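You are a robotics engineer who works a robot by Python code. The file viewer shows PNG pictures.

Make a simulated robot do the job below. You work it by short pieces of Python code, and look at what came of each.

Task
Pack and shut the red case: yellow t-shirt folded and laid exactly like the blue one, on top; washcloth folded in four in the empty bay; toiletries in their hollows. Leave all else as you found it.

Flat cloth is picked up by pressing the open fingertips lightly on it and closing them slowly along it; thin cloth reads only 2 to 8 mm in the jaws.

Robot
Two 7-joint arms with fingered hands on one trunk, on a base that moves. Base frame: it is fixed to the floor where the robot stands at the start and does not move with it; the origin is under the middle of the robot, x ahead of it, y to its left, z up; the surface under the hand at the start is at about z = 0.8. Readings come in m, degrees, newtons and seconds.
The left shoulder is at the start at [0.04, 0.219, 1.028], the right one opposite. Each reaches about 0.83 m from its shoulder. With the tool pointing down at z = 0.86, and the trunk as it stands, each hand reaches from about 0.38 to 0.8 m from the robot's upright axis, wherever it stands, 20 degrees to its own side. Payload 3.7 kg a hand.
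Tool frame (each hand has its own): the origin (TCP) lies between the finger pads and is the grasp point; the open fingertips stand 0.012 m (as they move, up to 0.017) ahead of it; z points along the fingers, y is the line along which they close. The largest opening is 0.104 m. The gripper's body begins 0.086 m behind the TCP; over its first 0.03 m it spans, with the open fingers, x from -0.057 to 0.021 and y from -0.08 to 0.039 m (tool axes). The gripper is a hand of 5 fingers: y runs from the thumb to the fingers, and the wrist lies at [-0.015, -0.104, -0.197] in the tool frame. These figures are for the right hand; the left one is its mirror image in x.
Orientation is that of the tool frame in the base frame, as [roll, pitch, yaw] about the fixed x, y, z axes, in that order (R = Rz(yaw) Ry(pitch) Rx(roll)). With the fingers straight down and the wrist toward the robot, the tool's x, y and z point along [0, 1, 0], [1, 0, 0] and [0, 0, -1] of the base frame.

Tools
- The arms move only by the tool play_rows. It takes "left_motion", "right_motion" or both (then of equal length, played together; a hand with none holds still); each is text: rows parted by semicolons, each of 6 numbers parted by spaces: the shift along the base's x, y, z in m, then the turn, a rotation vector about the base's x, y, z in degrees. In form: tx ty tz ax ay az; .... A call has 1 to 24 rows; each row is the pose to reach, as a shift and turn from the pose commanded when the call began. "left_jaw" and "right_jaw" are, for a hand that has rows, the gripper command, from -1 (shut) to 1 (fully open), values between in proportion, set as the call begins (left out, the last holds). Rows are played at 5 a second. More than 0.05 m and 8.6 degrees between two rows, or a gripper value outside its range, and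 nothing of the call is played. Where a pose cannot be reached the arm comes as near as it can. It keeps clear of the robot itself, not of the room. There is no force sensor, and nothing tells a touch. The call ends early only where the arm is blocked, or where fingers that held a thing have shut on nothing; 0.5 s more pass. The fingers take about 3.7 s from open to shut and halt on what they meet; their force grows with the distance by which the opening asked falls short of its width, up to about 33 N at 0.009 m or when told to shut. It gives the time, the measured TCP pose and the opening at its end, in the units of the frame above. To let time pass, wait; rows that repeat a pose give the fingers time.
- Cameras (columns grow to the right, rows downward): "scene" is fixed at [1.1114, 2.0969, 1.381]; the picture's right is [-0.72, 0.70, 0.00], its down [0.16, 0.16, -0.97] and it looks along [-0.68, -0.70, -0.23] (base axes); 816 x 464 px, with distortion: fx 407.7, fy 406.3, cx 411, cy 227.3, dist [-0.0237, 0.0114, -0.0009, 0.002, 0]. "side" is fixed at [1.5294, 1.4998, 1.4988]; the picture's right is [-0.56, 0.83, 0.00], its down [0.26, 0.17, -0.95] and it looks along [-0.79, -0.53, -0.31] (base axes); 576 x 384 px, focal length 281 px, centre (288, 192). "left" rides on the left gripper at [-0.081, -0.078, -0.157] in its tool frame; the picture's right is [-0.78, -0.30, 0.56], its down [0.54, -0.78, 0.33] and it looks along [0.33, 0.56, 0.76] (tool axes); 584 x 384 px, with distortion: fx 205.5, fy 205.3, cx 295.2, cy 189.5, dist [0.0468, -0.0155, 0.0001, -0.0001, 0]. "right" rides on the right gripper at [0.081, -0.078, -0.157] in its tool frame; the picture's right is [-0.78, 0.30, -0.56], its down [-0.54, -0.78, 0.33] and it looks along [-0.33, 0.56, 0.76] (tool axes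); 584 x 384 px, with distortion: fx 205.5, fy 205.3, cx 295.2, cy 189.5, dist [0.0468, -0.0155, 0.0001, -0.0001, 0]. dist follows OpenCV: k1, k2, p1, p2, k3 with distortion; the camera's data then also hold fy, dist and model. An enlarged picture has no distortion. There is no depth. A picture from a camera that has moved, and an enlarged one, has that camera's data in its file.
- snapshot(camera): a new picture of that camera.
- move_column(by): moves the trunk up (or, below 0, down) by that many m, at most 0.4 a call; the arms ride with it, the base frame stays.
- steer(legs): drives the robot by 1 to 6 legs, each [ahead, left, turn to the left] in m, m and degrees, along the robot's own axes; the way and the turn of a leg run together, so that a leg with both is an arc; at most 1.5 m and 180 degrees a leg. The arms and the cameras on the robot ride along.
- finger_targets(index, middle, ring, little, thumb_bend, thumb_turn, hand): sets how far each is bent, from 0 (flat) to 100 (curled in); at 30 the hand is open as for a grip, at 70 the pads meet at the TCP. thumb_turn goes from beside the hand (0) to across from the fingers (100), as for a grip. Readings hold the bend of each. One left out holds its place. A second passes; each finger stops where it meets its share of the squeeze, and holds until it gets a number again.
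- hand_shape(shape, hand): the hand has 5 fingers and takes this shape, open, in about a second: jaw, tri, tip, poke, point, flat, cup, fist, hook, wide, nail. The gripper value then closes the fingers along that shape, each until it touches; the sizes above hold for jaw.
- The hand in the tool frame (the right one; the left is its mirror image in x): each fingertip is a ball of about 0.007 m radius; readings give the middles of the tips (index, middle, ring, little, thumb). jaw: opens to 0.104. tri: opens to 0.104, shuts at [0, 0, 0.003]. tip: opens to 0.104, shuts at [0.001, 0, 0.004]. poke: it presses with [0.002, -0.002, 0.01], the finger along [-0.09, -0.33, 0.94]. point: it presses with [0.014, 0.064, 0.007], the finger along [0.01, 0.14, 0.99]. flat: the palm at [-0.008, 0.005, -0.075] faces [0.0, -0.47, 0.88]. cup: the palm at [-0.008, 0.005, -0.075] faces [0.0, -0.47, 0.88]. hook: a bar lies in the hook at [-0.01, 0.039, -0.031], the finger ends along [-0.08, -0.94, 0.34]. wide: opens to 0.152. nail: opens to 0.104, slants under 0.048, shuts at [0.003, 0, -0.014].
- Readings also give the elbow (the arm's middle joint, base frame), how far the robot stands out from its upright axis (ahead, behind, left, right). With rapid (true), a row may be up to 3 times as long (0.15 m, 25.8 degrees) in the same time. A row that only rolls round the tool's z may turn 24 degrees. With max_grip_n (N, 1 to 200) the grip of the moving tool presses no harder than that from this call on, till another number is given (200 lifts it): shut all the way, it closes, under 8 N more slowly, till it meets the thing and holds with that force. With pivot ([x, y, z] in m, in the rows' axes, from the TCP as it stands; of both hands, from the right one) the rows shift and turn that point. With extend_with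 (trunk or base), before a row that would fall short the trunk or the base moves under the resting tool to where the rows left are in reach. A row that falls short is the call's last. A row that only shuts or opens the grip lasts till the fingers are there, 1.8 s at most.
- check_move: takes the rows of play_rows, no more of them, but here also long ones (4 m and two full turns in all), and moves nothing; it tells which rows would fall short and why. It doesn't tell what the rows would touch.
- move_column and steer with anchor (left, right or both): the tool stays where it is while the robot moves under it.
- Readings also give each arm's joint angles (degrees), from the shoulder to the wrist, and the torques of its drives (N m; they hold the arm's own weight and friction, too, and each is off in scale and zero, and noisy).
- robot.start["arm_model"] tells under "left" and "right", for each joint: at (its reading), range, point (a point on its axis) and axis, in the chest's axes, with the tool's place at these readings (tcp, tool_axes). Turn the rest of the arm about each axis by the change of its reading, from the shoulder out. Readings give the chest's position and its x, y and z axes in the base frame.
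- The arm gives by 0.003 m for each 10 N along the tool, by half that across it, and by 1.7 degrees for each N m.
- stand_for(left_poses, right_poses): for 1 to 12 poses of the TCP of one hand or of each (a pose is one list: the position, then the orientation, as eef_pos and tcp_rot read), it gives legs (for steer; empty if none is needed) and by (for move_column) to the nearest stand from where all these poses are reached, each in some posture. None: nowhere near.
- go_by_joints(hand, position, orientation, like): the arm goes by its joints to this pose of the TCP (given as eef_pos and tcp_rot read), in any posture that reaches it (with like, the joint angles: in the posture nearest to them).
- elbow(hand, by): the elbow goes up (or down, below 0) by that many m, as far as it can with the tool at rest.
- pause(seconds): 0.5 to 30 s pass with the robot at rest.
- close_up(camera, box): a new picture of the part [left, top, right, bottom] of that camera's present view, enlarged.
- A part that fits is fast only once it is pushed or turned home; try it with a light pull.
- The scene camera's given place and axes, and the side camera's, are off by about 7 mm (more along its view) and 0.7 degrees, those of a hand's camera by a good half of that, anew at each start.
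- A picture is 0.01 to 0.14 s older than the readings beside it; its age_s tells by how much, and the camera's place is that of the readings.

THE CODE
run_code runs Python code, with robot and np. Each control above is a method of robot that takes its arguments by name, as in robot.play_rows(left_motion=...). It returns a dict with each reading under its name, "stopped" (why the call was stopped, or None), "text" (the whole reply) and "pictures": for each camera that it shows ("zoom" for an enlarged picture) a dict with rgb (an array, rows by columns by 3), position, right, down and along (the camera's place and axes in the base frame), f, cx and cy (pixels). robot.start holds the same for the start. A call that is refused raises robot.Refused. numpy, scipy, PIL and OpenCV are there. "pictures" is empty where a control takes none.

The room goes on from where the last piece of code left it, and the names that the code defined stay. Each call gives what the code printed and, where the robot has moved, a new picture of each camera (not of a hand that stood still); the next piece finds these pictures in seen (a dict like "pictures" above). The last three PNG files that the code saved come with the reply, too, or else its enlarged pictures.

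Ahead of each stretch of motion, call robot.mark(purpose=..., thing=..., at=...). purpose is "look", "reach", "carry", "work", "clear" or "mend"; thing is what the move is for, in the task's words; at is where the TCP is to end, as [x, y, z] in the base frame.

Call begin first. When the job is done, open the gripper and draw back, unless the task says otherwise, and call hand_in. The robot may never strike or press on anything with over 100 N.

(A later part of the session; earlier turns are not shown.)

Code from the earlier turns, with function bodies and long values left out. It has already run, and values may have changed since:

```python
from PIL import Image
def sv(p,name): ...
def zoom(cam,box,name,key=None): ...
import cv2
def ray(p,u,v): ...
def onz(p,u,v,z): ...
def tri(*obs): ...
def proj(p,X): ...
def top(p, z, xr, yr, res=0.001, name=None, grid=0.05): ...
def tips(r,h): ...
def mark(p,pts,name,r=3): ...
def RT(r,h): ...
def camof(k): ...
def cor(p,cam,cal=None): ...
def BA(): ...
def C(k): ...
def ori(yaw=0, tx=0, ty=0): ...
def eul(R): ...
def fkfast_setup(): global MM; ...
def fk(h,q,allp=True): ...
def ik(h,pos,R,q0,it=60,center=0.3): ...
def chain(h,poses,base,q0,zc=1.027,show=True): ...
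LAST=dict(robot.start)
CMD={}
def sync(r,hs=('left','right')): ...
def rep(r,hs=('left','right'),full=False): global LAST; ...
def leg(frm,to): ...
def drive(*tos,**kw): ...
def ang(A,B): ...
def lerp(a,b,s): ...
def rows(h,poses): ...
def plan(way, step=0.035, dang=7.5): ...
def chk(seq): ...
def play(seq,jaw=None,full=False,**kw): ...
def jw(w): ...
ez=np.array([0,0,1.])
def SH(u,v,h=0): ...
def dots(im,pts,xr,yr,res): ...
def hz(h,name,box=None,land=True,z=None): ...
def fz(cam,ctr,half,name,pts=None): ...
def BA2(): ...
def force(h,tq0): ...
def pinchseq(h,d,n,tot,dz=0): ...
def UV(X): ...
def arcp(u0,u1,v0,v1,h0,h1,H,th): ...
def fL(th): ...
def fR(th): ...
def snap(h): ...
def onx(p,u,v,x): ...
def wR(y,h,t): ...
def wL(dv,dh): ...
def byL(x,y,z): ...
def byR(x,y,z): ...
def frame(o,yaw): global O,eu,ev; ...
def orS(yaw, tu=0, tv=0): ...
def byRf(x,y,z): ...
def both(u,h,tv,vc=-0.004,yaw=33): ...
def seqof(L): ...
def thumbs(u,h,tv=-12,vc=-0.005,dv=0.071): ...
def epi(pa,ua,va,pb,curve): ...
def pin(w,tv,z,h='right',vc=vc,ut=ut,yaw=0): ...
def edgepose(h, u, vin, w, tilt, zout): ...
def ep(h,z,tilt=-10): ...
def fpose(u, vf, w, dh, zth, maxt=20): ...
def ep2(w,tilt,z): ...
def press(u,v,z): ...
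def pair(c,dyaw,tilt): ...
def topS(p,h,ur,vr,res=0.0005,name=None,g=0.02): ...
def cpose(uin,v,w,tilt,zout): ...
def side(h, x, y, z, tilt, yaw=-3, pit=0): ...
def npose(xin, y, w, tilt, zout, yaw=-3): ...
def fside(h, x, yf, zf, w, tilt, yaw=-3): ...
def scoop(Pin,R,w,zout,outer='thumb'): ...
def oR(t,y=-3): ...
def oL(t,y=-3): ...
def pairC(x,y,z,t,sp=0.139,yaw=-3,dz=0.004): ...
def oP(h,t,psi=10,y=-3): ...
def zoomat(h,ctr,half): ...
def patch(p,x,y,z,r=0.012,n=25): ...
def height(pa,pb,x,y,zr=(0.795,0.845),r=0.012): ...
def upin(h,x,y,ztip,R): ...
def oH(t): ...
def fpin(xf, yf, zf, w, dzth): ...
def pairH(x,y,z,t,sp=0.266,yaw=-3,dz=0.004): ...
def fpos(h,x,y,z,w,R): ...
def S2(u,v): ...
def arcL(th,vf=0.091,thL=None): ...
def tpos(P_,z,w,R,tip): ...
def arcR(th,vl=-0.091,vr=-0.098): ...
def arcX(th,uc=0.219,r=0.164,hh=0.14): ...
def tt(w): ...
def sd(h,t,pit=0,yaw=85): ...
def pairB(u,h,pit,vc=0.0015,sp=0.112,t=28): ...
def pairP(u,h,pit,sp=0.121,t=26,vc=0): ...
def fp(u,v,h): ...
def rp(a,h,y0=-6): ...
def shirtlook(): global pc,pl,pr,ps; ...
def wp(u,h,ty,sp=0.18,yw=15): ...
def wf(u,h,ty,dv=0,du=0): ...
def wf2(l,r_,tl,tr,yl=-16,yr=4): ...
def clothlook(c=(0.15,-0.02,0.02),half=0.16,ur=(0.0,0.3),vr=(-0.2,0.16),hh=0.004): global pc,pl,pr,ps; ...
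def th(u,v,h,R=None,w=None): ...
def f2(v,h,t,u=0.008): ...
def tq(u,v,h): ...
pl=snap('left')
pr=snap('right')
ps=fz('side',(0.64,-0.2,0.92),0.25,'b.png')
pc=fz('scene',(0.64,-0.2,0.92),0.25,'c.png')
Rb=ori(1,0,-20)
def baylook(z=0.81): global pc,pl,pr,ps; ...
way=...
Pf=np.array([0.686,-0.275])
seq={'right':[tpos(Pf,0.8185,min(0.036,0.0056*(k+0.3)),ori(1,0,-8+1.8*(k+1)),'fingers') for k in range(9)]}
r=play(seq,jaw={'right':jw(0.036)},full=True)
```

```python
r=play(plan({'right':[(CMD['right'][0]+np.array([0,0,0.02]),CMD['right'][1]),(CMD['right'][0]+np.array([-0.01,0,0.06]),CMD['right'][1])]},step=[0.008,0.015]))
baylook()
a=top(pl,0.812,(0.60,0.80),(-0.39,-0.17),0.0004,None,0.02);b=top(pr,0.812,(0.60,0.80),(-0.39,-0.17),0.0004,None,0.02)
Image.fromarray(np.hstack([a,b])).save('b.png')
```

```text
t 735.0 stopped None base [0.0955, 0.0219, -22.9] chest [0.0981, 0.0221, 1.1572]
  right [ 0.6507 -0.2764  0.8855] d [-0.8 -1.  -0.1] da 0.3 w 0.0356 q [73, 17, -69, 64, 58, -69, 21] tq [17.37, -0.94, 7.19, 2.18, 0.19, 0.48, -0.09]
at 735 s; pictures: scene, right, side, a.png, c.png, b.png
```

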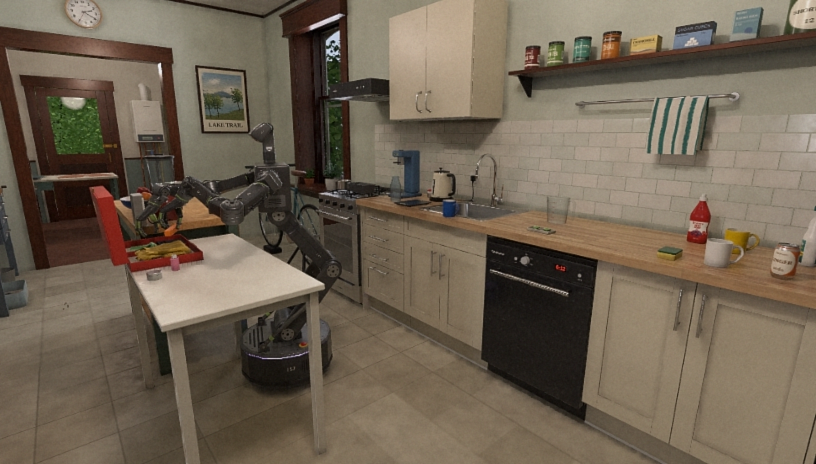

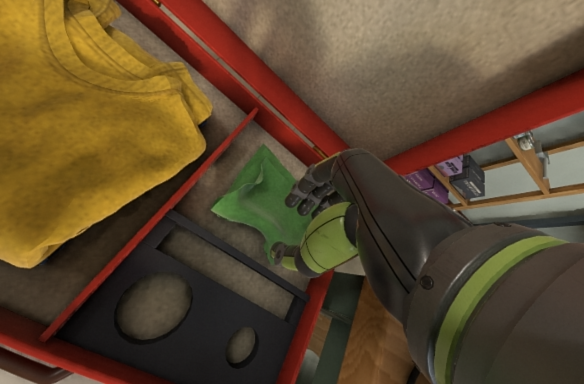

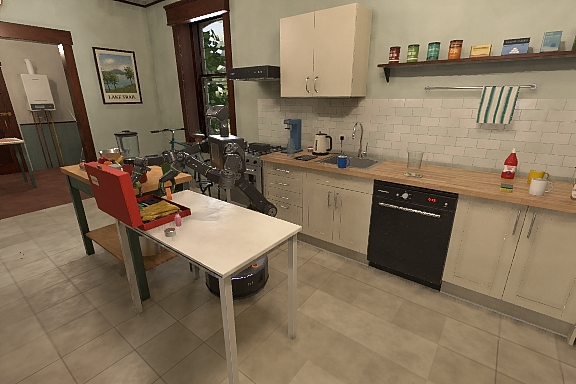

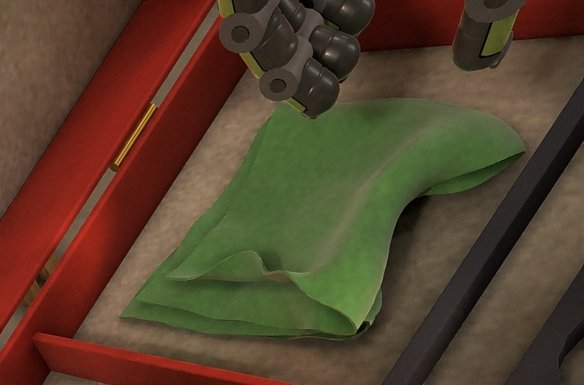

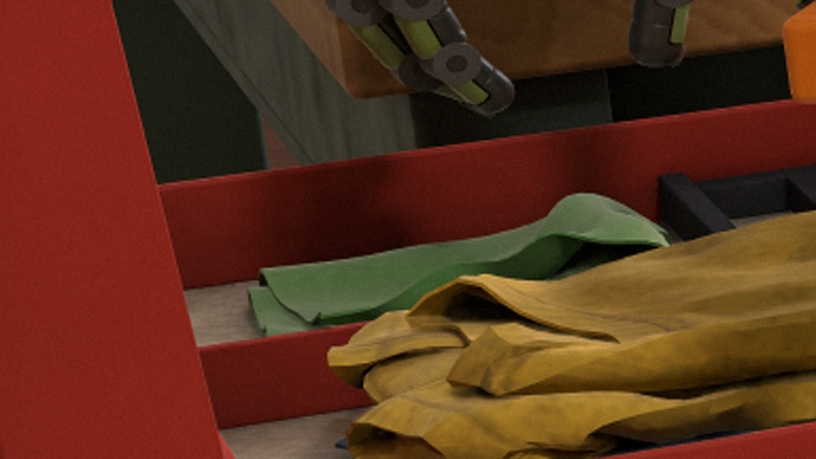

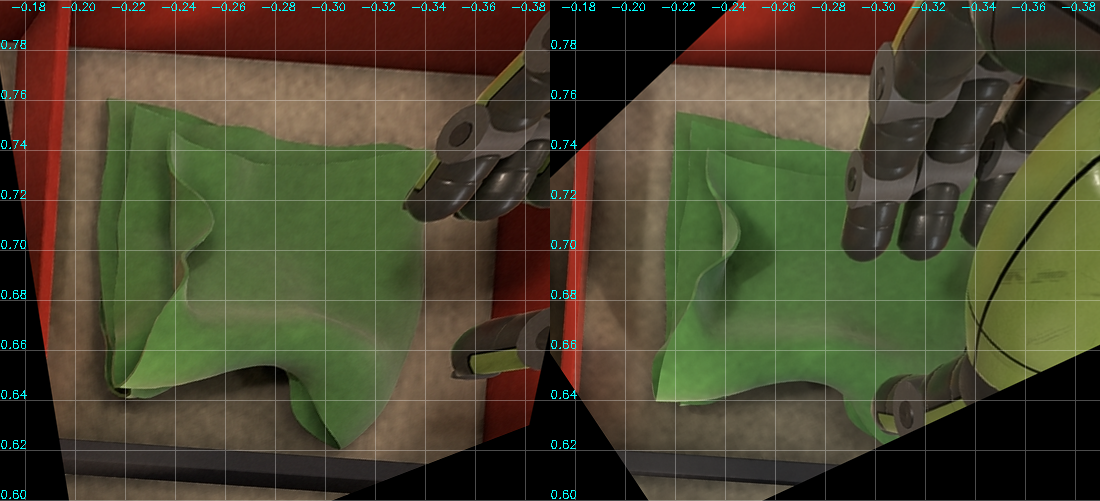

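```python
robot.mark(purpose='work',thing='washcloth',at=[0.63,-0.298,0.83])
wq=0.022;Rq=ori(-4,0,20)
def fq(x,y,z): return tpos((x,y),z,wq,Rq,'fingers')
way={'right':[fq(0.657,-0.283,0.850),fq(0.655,-0.286,0.835),fq(0.651,-0.297,0.822),fq(0.650,-0.303,0.8185)]}
seq=plan(way,step=[0.01,0.007,0.005,0.004],dang=4);chk(seq)
r=play(seq,jaw={'right':jw(wq)})
robot.mark(purpose='clear',thing='washcloth',at=[0.6,-0.3,0.93])
r=play(plan({'right':[fq(0.650,-0.303,0.84),fq(0.645,-0.30,0.89)]},step=[0.008,0.02]))
baylook()
a=top(pl,0.812,(0.60,0.80),(-0.39,-0.17),0.0004,None,0.02);b=top(pr,0.812,(0.60,0.80),(-0.39,-0.17),0.0004,None,0.02)
Image.fromarray(np.hstack([a,b])).save('b.png')
```

```text
every row is in reach
right fingertips at the last pose, as now bent (base frame): [[0.656, -0.298, 0.816], [0.655, -0.315, 0.816], [0.656, -0.331, 0.82], [0.66, -0.347, 0.831], [0.608, -0.3, 0.834]]
t 738.0 stopped None base [0.0955, 0.0219, -22.9] chest [0.0982, 0.0222, 1.157]
  right [ 0.6342 -0.3025  0.8283] d [ 0.1 -0.8  0.3] da 0.3 w 0.0224 q [72, 11, -73, 48, 62, -72, 16] tq [17.79, -0.28, 5.65, 2.63, 0.21, 0.17, -0.15]
t 739.8 stopped None base [0.0955, 0.0219, -22.9] chest [0.0984, 0.022, 1.157]
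  right [ 0.6287 -0.2996  0.8996] d [-0.4 -0.9  0.1] da 0.3 w 0.0224 q [78, 14, -70, 55, 63, -80, 19] tq [18.12, -0.78, 5.82, 2.18, 0.15, 0.16, -0.11]
at 740 s; pictures: scene, right, side, a.png, c.png, b.png
```

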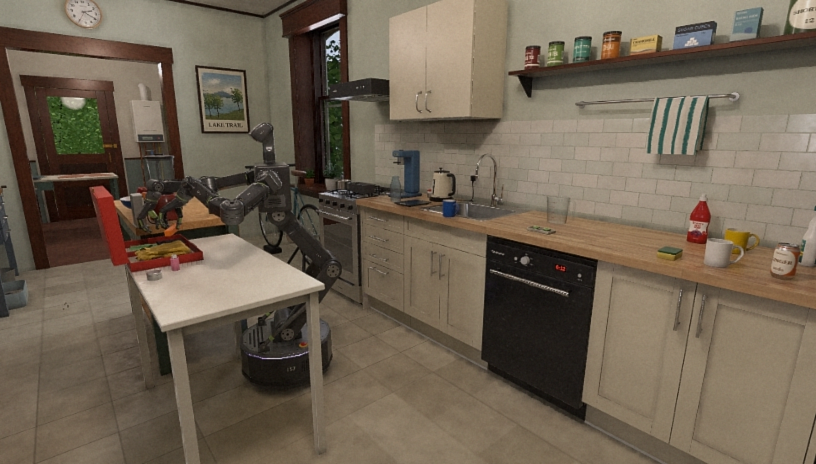

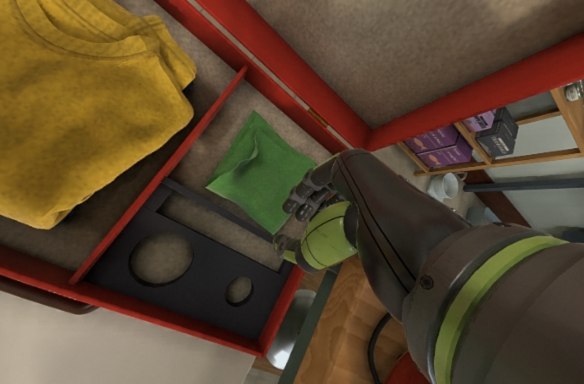

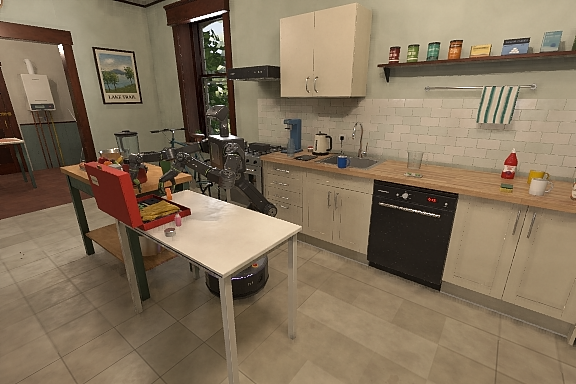

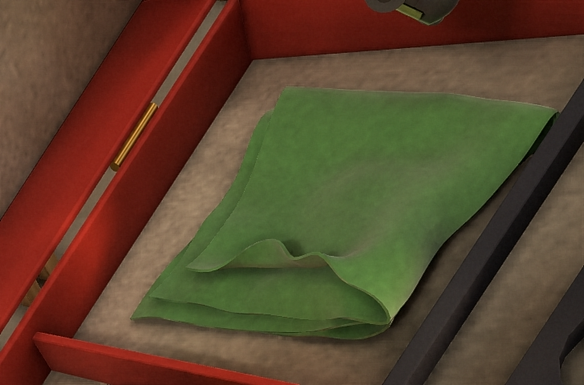

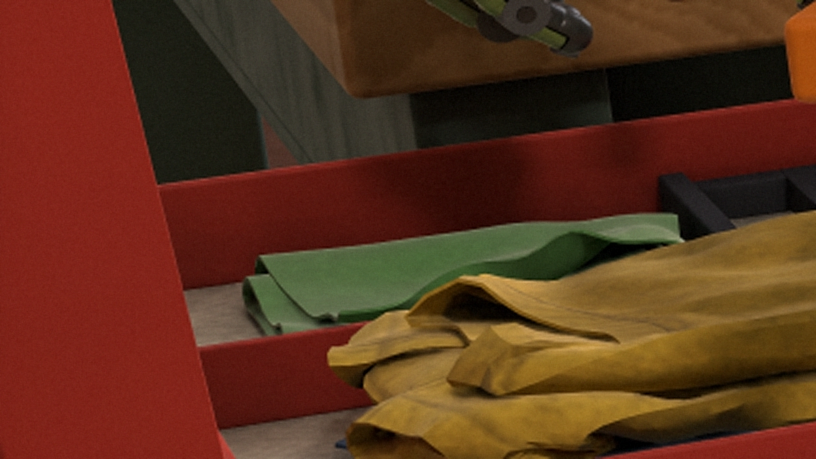

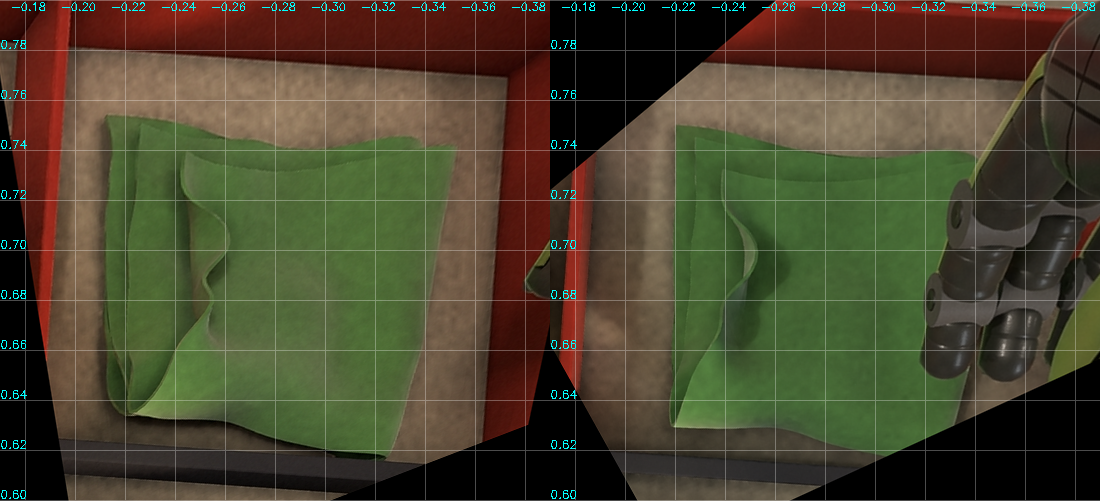

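```python
prT=zoomat('right',(0.555,-0.27,0.816),0.125);plT=zoomat('left',(0.555,-0.26,0.816),0.12)
def br(im,g=0.55): return (255*(im/255.)**g).astype(np.uint8)
a=top(plT,0.816,(0.48,0.64),(-0.39,-0.16),0.0004,None,0.02);b=top(prT,0.816,(0.48,0.64),(-0.39,-0.16),0.0004,None,0.02)
Image.fromarray(br(np.hstack([a,b]))).save('a.png')
T=np.array(LAST['left_eef_pos'])
ps=fz('side',T,0.1,'b.png');pc=fz('scene',T,0.1,'c.png')
```

```text
at 740 s; pictures: a.png, b.png, c.png
```

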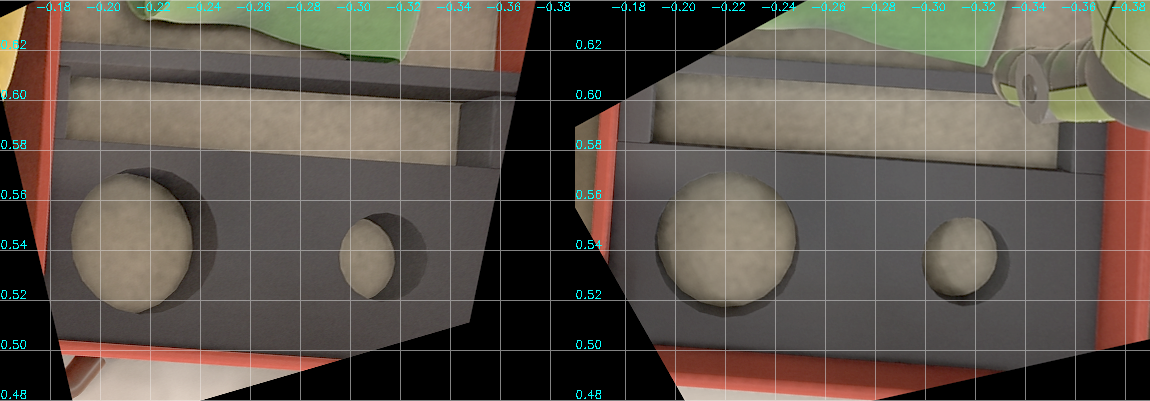

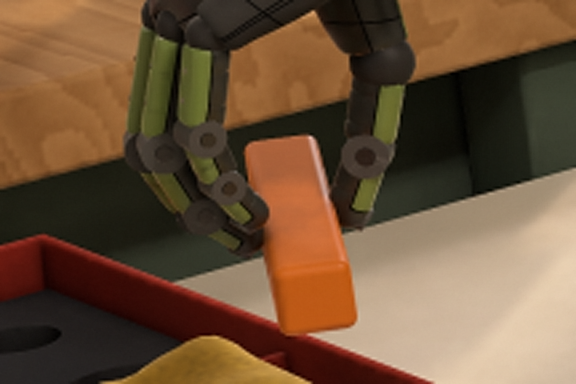

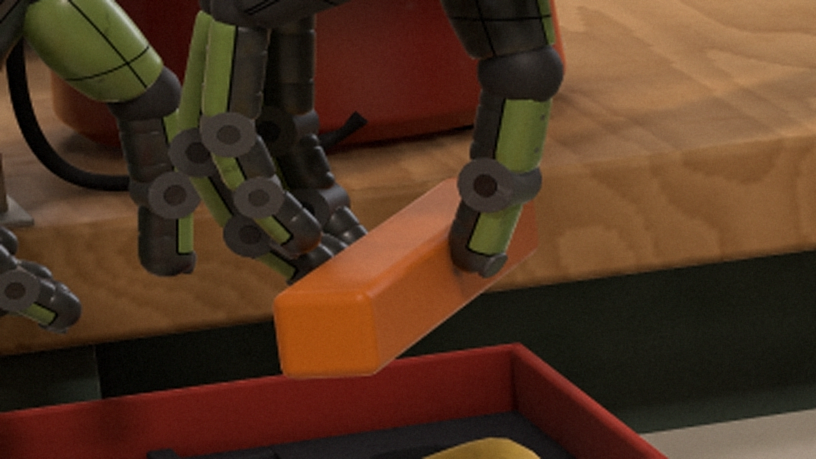

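```python
Rl=RT(LAST,'left');T=np.array(LAST['left_eef_pos'])
P={}
for nm,o in [('Ltf',[(ps,272,267),(pc,273,296)]),('Ltn',[(ps,351,263),(pc,373,294)]),('Lbf',[(ps,281,336),(pc,282,378)]),('Lbn',[(ps,358,327),(pc,379,376)]),('Rtf',[(ps,244,141),(pc,450,179)])]:
    X,e=tri(*o);P[nm]=X;print(nm,X.round(4),'tool',(Rl.T@(X-T)).round(4),e)
plo=hz('left','a.png',box=[225,160,405,295],land=False)
```

```text
Ltf [0.6708 0.1003 0.9685] tool [0.0768 0.0122 0.0014] [0.0007, 0.0007]
Ltn [0.649  0.1141 0.9672] tool [ 0.0765 -0.0137  0.0026] [0.0002, 0.0002]
Lbf [0.6717 0.1013 0.9438] tool [0.0781 0.0123 0.0261] [0.0, 0.0]
Lbn [0.65   0.1144 0.9431] tool [ 0.0774 -0.013   0.0267] [0.0001, 0.0001]
Rtf [ 0.5866 -0.0431  0.9674] tool [-0.0895  0.019   0.0028] [0.0, 0.0]
at 740 s; pictures: a.png
```

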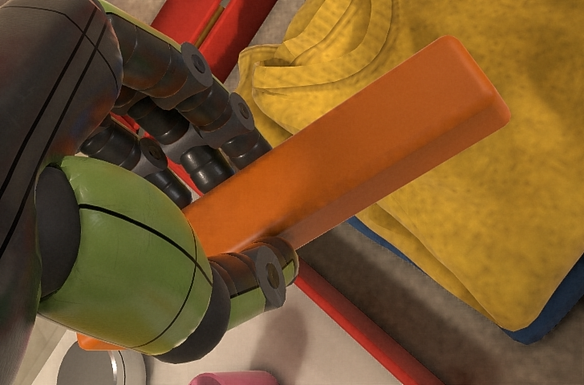

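```python
robot.mark(purpose='carry',thing='toothbrush case',at=[0.589,-0.2665,0.838])
Rs_=ori(-6);Ps=np.array([0.5885,-0.2665,0.0])
way={'right':[(np.array([0.635,-0.285,1.06]),ori(-6,0,6)),(np.array([0.63,-0.28,1.18]),ori(-8,0,-5)),(np.array([0.63,-0.28,1.19]),ori(-8,0,-5)),(np.array([0.63,-0.28,1.19]),ori(-8,0,-5))],
     'left':[(np.array([0.61,0.0,0.965]),ori(-28)),(np.array([0.60,-0.09,0.95]),ori(-20)),(Ps+ez*0.90,Rs_),(Ps+ez*0.860,Rs_)]}
seq=plan(way,step=[0.03,0.03,0.025,0.012]);chk(seq)
chain('left',[x for x in way['left']]+[(Ps+ez*0.835,Rs_)],LAST['robot x, y, heading'],np.array(LAST['left_joint angles']),1.157);chain('right',way['right'][:3],LAST['robot x, y, heading'],np.array(LAST['right_joint angles']),1.157);
```

```text
every row is in reach
left fingertips at the last pose, as now bent (base frame): [[0.605, -0.274, 0.856], [0.606, -0.258, 0.856], [0.608, -0.241, 0.86], [0.607, -0.226, 0.872], [0.569, -0.265, 0.857]]
right fingertips at the last pose, as now bent (base frame): [[0.649, -0.277, 1.188], [0.646, -0.294, 1.188], [0.645, -0.31, 1.192], [0.643, -0.326, 1.204], [0.612, -0.278, 1.186]]
  left [0.61 0.   0.96] err 0.000 0.0 marg 23 [ 74.  52. -70. 120.  53. -82.  60.] elb [0.5  0.35 1.11]
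  left [ 0.6  -0.09  0.95] err 0.000 0.0 marg 32 [ 90.  34. -92. 111.  52. -82.  82.] elb [0.53 0.25 1.16]
  left [ 0.59 -0.27  0.9 ] err 0.000 0.0 marg 19 [ 87.  -3. -98.  69.  53. -83.  95.] elb [0.49 0.05 1.14]
  left [ 0.59 -0.27  0.86] err 0.000 0.0 marg 19 [ 81.  -4. -98.  67.  47. -81.  95.] elb [0.49 0.05 1.11]
  left [ 0.59 -0.27  0.84] err 0.000 0.0 marg 18 [ 77.  -4. -96.  65.  43. -81.  94.] elb [0.48 0.05 1.09]
  right [ 0.64 -0.28  1.06] err 0.000 0.0 marg 36 [ 96.  21. -79.  70.  74. -78.  33.] elb [ 0.29 -0.4   1.19]
  right [ 0.63 -0.28  1.18] err 0.000 0.0 marg 39 [111.  24. -83.  74.  79. -76.  38.] elb [ 0.26 -0.41  1.26]
  right [ 0.63 -0.28  1.19] err 0.000 0.0 marg 40 [114.  23. -87.  73.  83. -74.  38.] elb [ 0.26 -0.4   1.28]
at 740 s; pictures: scene, side
```

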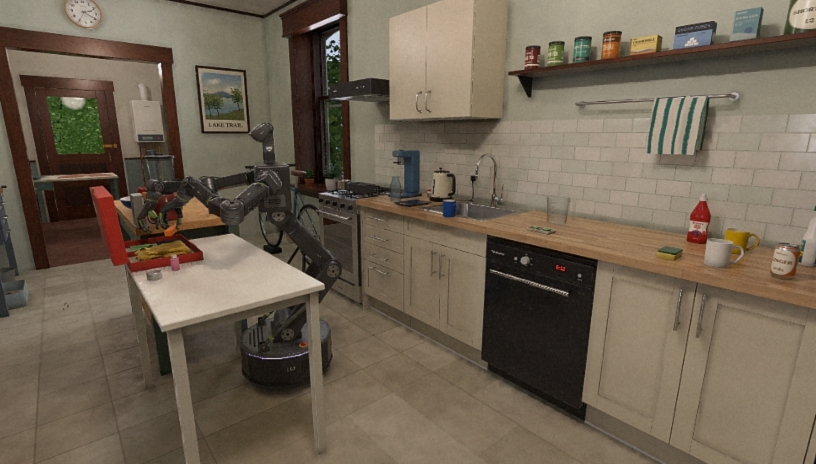

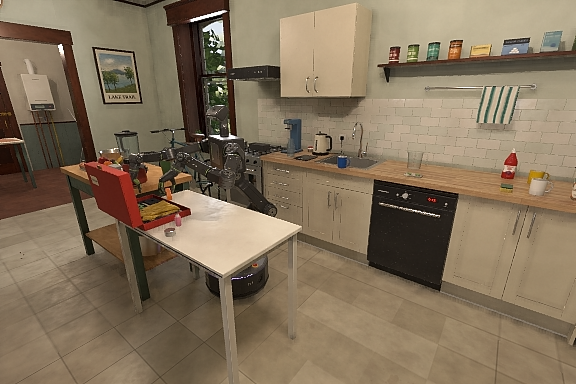

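```python
r=play(seq);print(r['right_elbow'],r['left_elbow'])
ps=fz('side',(0.59,-0.31,0.83),0.07,None);pc=fz('scene',(0.59,-0.31,0.83),0.07,None)
Image.fromarray(br(ps['rgb'],0.7)).save('b.png');Image.fromarray(br(pc['rgb'],0.7)).save('c.png')
plo=hz('left','a.png',box=[225,160,405,295],land=False);Image.fromarray(br(plo['rgb'],0.7)).save('a.png')
```

```text
t 745.6 stopped None base [0.0955, 0.0219, -22.9] chest [0.0979, 0.0197, 1.1569]
  right [ 0.6302 -0.2803  1.1904] d [ 0.2 -0.3  0.4] da 0.2 w 0.0224 q [99, 19, -60, 72, 63, -90, 33] tq [16.4, -0.08, 6.73, 0.77, -0.16, 0.44, -0.08]
  left [ 0.5883 -0.2661  0.8595] d [-0.2  0.4 -0.5] da 0.2 w 0.0197 q [71, -4, -81, 68, 31, -89, 86] tq [16.1, -4.36, 6.6, 2.55, -0.74, 0.13, -0.06]
[0.2889, -0.3921, 1.216] [0.477, 0.055, 1.0571]
at 746 s; pictures: scene, right, left, side, b.png, c.png, a.png
```

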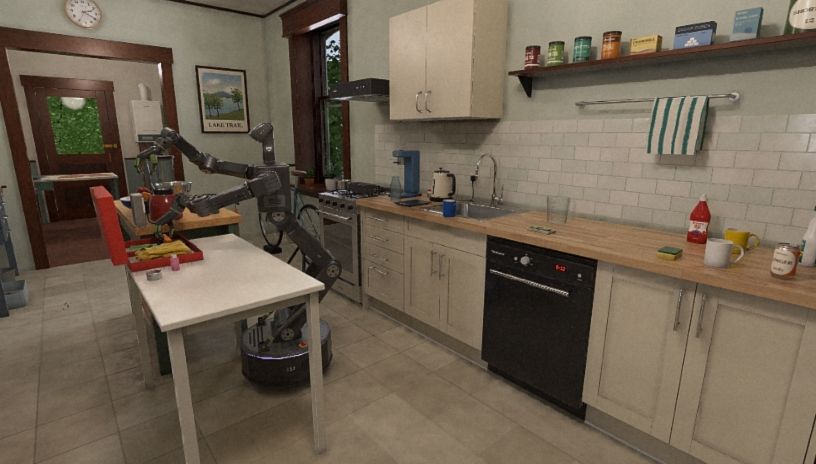

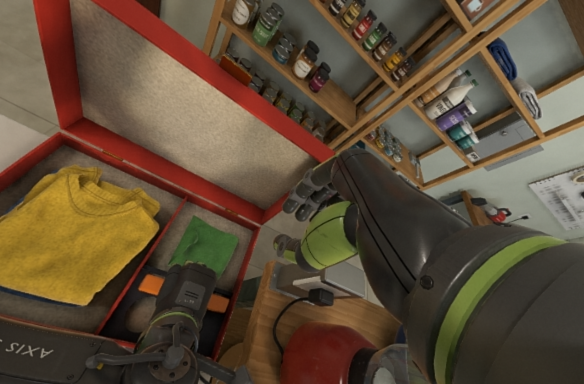

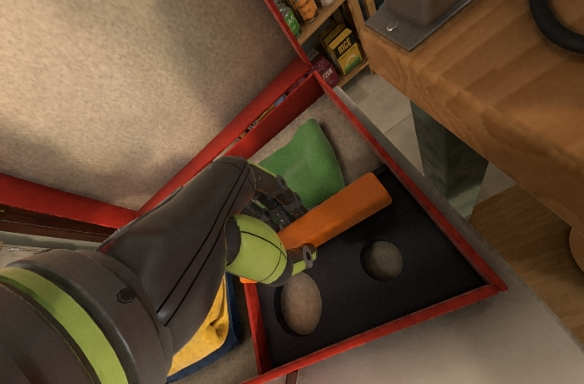

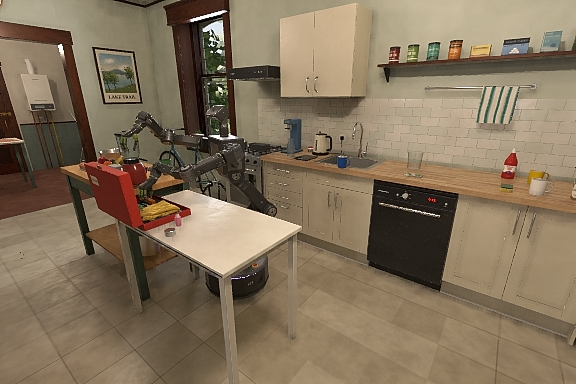

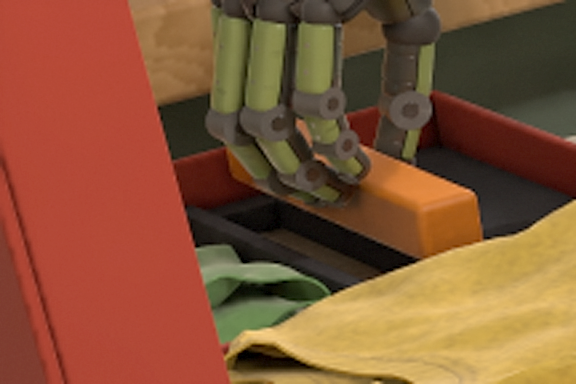

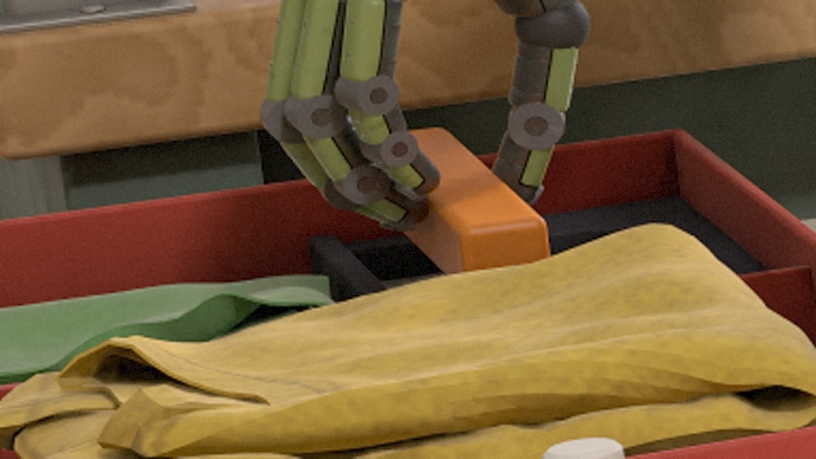

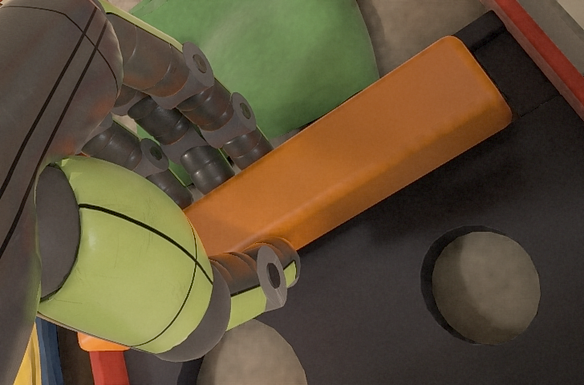

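```python
for nm,o in [('Ltf',[(ps,417,208),(pc,458,224)]),('Ltn',[(ps,476,192),(pc,546,218)])]:
    X,e=tri(*o);print(nm,X.round(4),e)
print('Rbf',[onz(ps,233,181,z).round(4) for z in (0.828,0.832)])
print('slot NR',onz(ps,276,200,0.816).round(4))
prT=zoomat('right',(0.585,-0.27,0.83),0.11)
a=top(prT,0.816,(0.52,0.66),(-0.39,-0.16),0.0004,None,0.02);b=top(prT,0.855,(0.52,0.66),(-0.39,-0.16),0.0004,None,0.02)
Image.fromarray(br(np.vstack([a,b]))).save('a.png')
plw=zoomat('left',(0.56,-0.28,0.82),0.11)
a=top(plw,0.819,(0.48,0.63),(-0.39,-0.16),0.0004,None,0.02);b=top(plw,0.8595+0.0025,(0.48,0.63),(-0.39,-0.16),0.0004,None,0.02)
Image.fromarray(br(np.vstack([a,b]))).save('b.png')
print(plw['position'],prT['position'])
```

```text
Ltf [ 0.6059 -0.1877  0.8579] [0.0009, 0.0009]
Ltn [ 0.5791 -0.1902  0.8554] [0.0003, 0.0003]
Rbf [array([ 0.5894, -0.3615,  0.828 ]), array([ 0.595 , -0.3503,  0.832 ])]
slot NR [ 0.5753 -0.3562  0.816 ]
[ 0.5041 -0.3411  1.0202] [ 0.5447 -0.1886  1.3495]
at 746 s; pictures: a.png, b.png
```

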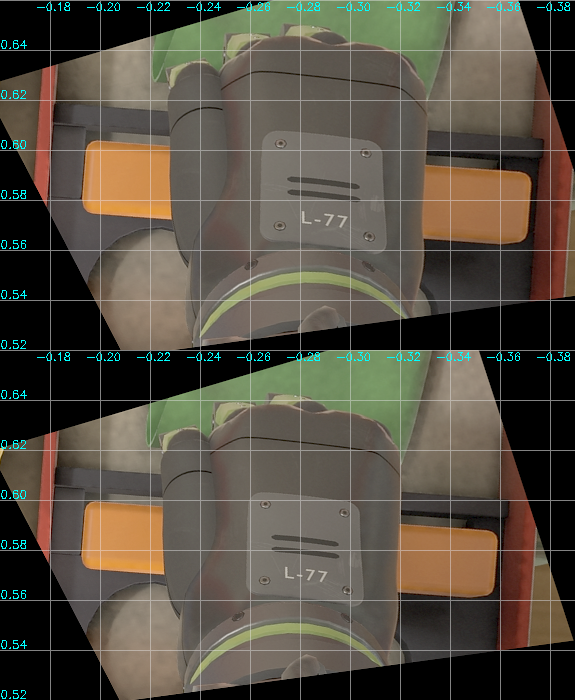

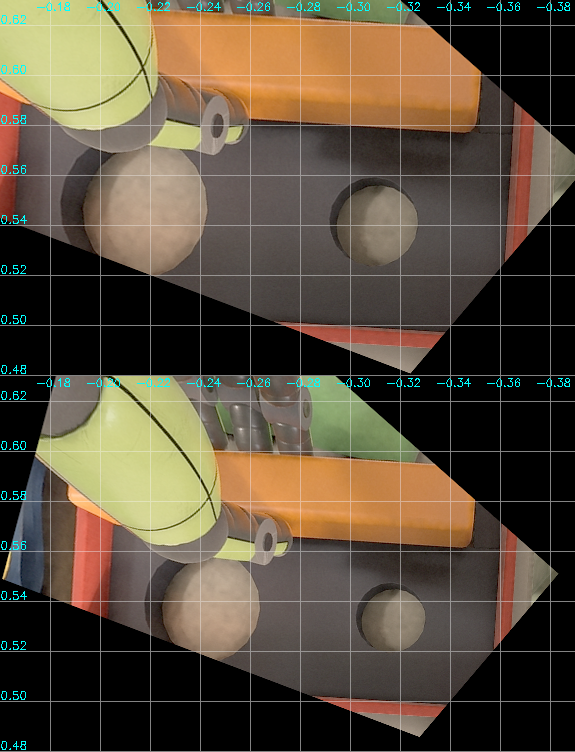

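```python
Rs_=ori(-5.6);Ps=np.array([0.5948,-0.2672,0.0])
r=play(plan({'left':[(Ps+ez*0.856,Rs_),(Ps+ez*0.851,Rs_)]},step=0.004))
def slotlook(zt):
    global prT,plw,ps
    prT=zoomat('right',(0.585,-0.27,0.83),0.11)
    a=top(prT,0.816,(0.55,0.63),(-0.39,-0.16),0.0003,None,0.02);b=top(prT,zt,(0.55,0.63),(-0.39,-0.16),0.0003,None,0.02)
    Image.fromarray(br(np.vstack([a,b]))).save('a.png')
    plw=hz('left','b.png',box=[300,155,420,260],land=False);Image.fromarray(br(plw['rgb'],0.5)).save('b.png')
    ps=fz('side',(0.59,-0.31,0.83),0.07,None);Image.fromarray(br(ps['rgb'],0.6)).save('c.png')
slotlook(0.847)
```

```text
t 746.9 stopped None base [0.0955, 0.0219, -22.9] chest [0.0978, 0.0195, 1.1574]
  left [ 0.5942 -0.2676  0.8506] d [-0.6 -0.4 -0.4] da 0.2 w 0.0197 q [72, -4, -85, 65, 34, -86, 88] tq [16.03, -3.32, 6.53, 2.17, -0.78, 0.2, -0.08]
at 747 s; pictures: scene, left, side, a.png, b.png, c.png
```

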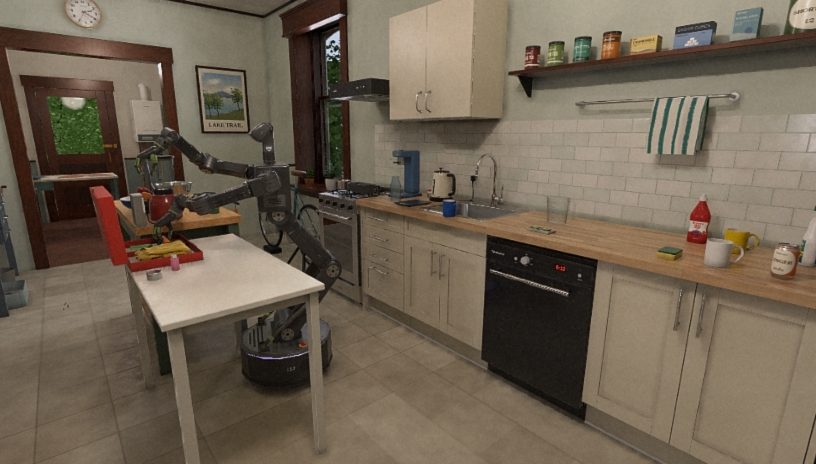

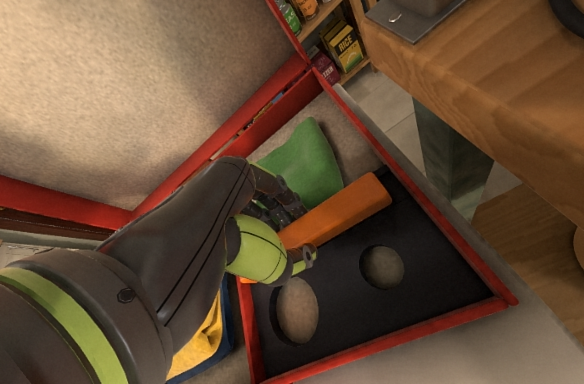

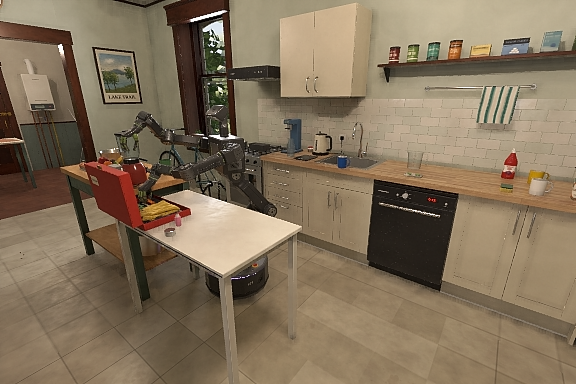

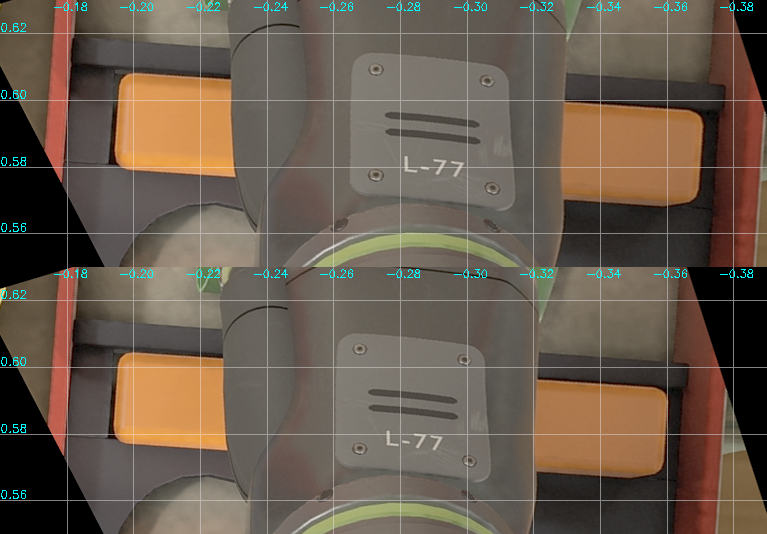

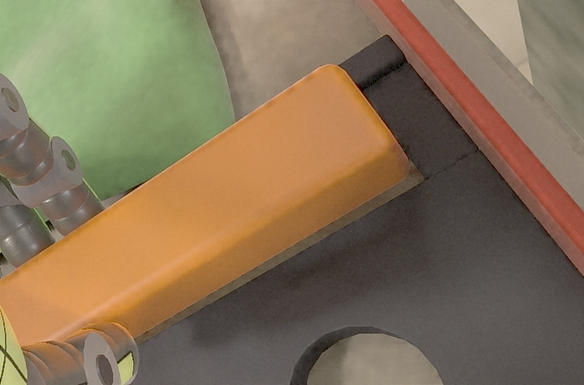

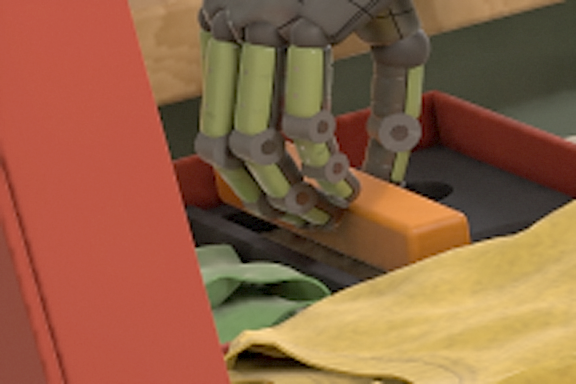

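```python
Ps=np.array([0.5975,-0.2672,0.0])
r=play(plan({'left':[(Ps+ez*0.849,Rs_),(Ps+ez*0.839,Rs_)]},step=0.003),full=True)
slotlook(0.836)
```

```text
t 748.4 stopped None base [0.0955, 0.0219, -22.9] chest [0.0978, 0.0195, 1.1574]
  left [ 0.597  -0.2676  0.839 ] d [-0.5 -0.4  0. ] da 0.2 w 0.0197 q [71, -4, -85, 64, 33, -85, 88] tq [16.2, -4.18, 6.17, 2.45, -0.83, 0.15, 0.02]
    bend [62.0, 62.0, 63.0, 67.0, 62.0, 100.0] tips [[-0.007, 0.0167, 0.0033], [0.0116, 0.0168, 0.0044], [0.0285, 0.0155, 0.0], [0.042, 0.0136, -0.0123], [-0.0015, -0.0189, 0.0027]] elbow [0.4751, 0.0509, 1.0589]
at 748 s; pictures: scene, left, side, a.png, b.png, c.png
```

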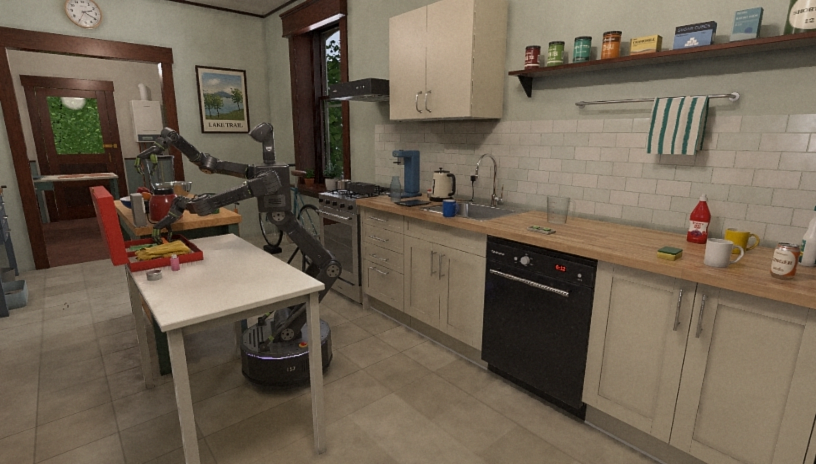

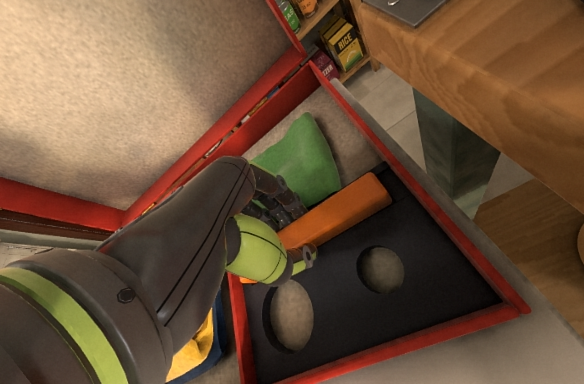

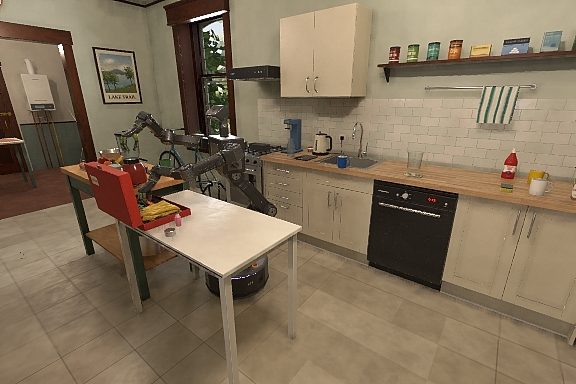

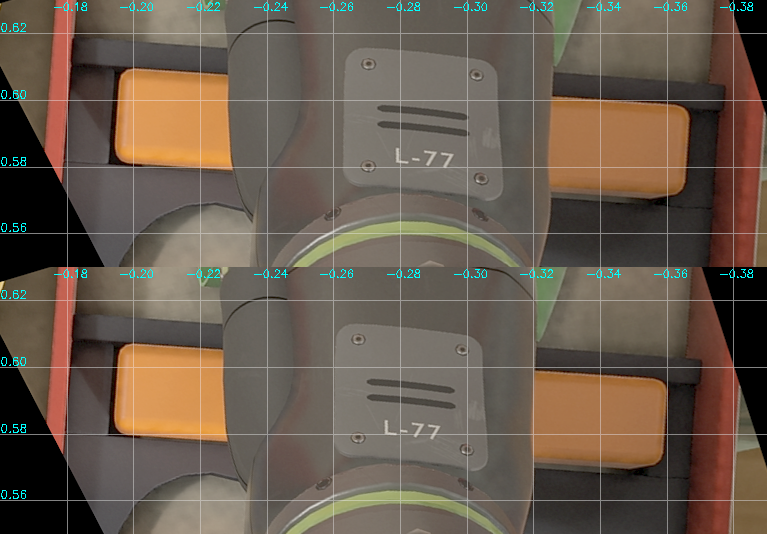

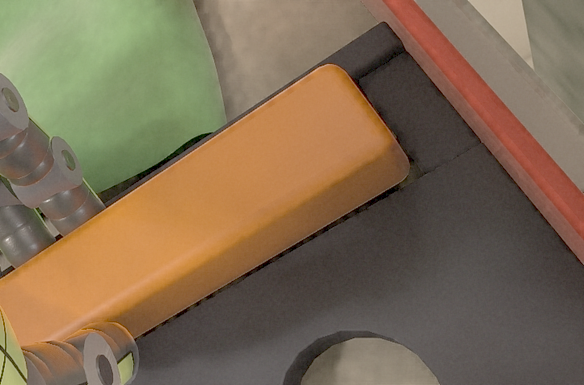

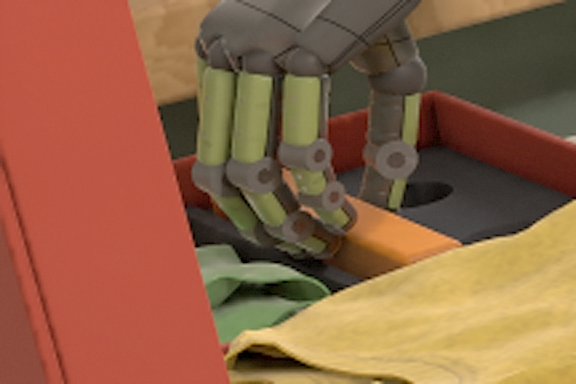

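```python
r=play({'left':[(Ps+ez*0.837,Rs_)]*2})
robot.mark(purpose='clear',thing='toothbrush case',at=[0.6,-0.2,0.93])
r=play({'left':[(Ps+ez*0.8375,Rs_)]*3},jaw={'left':jw(0.036)})
if r['stopped']: sync(LAST,('left',))
r=play(plan({'left':[(Ps+ez*0.88,Rs_)]},step=0.015))
if r['stopped']: sync(LAST,('left',))
slotlook(0.828)
plw=hz('left','b.png',box=[240,140,440,300],land=False);Image.fromarray(br(plw['rgb'],0.6)).save('b.png')
```

```text
t 749.0 stopped None base [0.0955, 0.0219, -22.9] chest [0.0978, 0.0196, 1.1574]
  left [ 0.5972 -0.2675  0.8374] d [-0.3 -0.3  0.4] da 0.3 w 0.0197 q [71, -4, -85, 63, 33, -85, 88] tq [15.4, -4.12, 5.84, 2.81, -0.63, 0.0, -0.01]
t 750.4 stopped None base [0.0955, 0.0219, -22.9] chest [0.0977, 0.0195, 1.1574]
  left [ 0.5977 -0.2673  0.837 ] d [ 0.2 -0.1 -0.5] da 0.2 w 0.0359 q [71, -4, -85, 63, 33, -85, 88] tq [16.25, -4.1, 6.18, 2.41, -0.72, 0.12, -0.05]
t 751.5 stopped None base [0.0955, 0.0219, -22.9] chest [0.0977, 0.0195, 1.1567]
  left [ 0.5969 -0.2678  0.8794] d [-0.6 -0.6 -0.6] da 0.2 w 0.0359 q [78, -4, -87, 66, 40, -87, 89] tq [16.77, -3.14, 6.72, 1.58, -0.66, 0.18, -0.08]
at 751 s; pictures: scene, left, side, a.png, c.png, b.png
```

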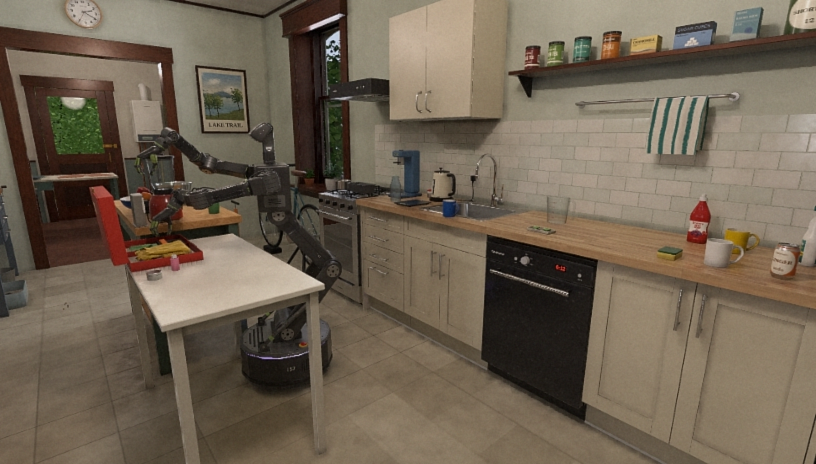

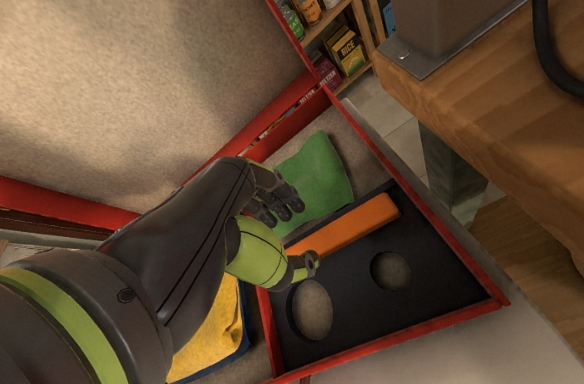

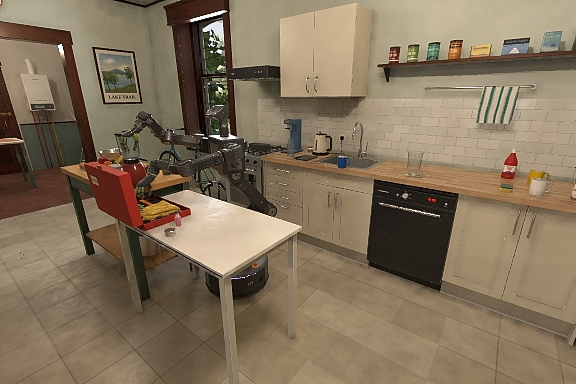

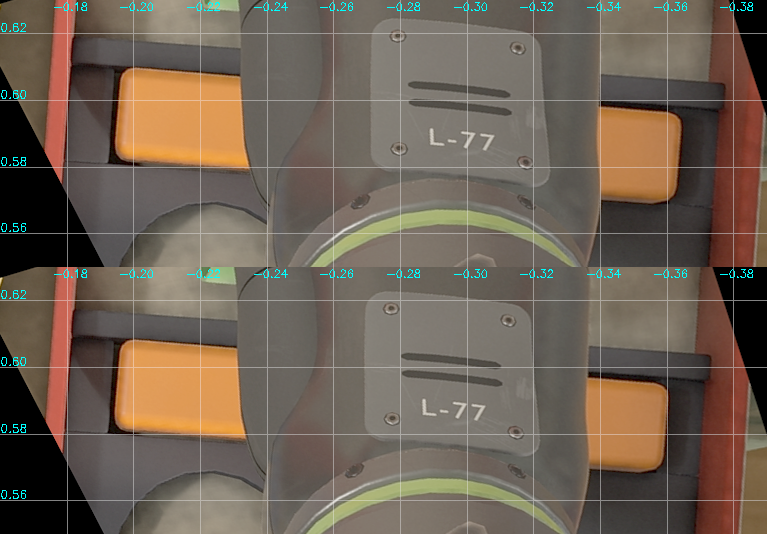

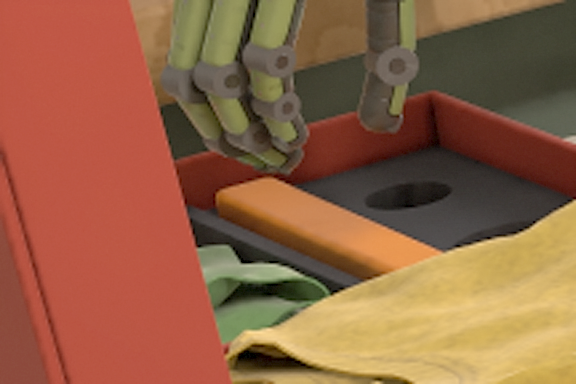

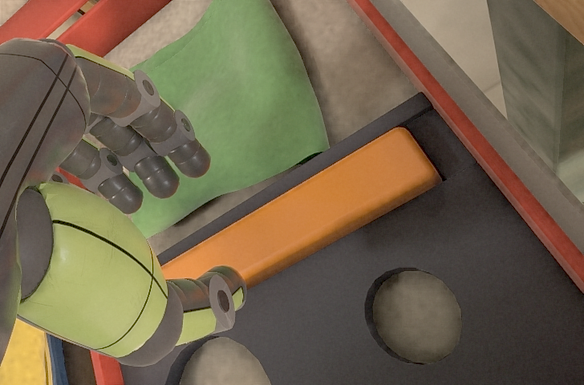

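```python
def circ(c,r_,z,n=48): return [np.array([c[0]+r_*np.cos(a),c[1]+r_*np.sin(a),z]) for a in np.linspace(0,2*np.pi,n,endpoint=False)]
def drawc(p,rings,name,g=0.8):
    im=br(np.ascontiguousarray(p['rgb']),g).copy()
    for R_ in rings:
        for X in R_:
            u,v=proj(p,X);cv2.circle(im,(int(round(u)),int(round(v))),1,(0,255,255),-1)
    Image.fromarray(im).save(name)
ps=fz('side',(0.71,0.185,0.83),0.1,'b.png');pc=fz('scene',(0.71,0.185,0.83),0.1,'c.png')
```

```text
at 751 s; pictures: b.png, c.png
```

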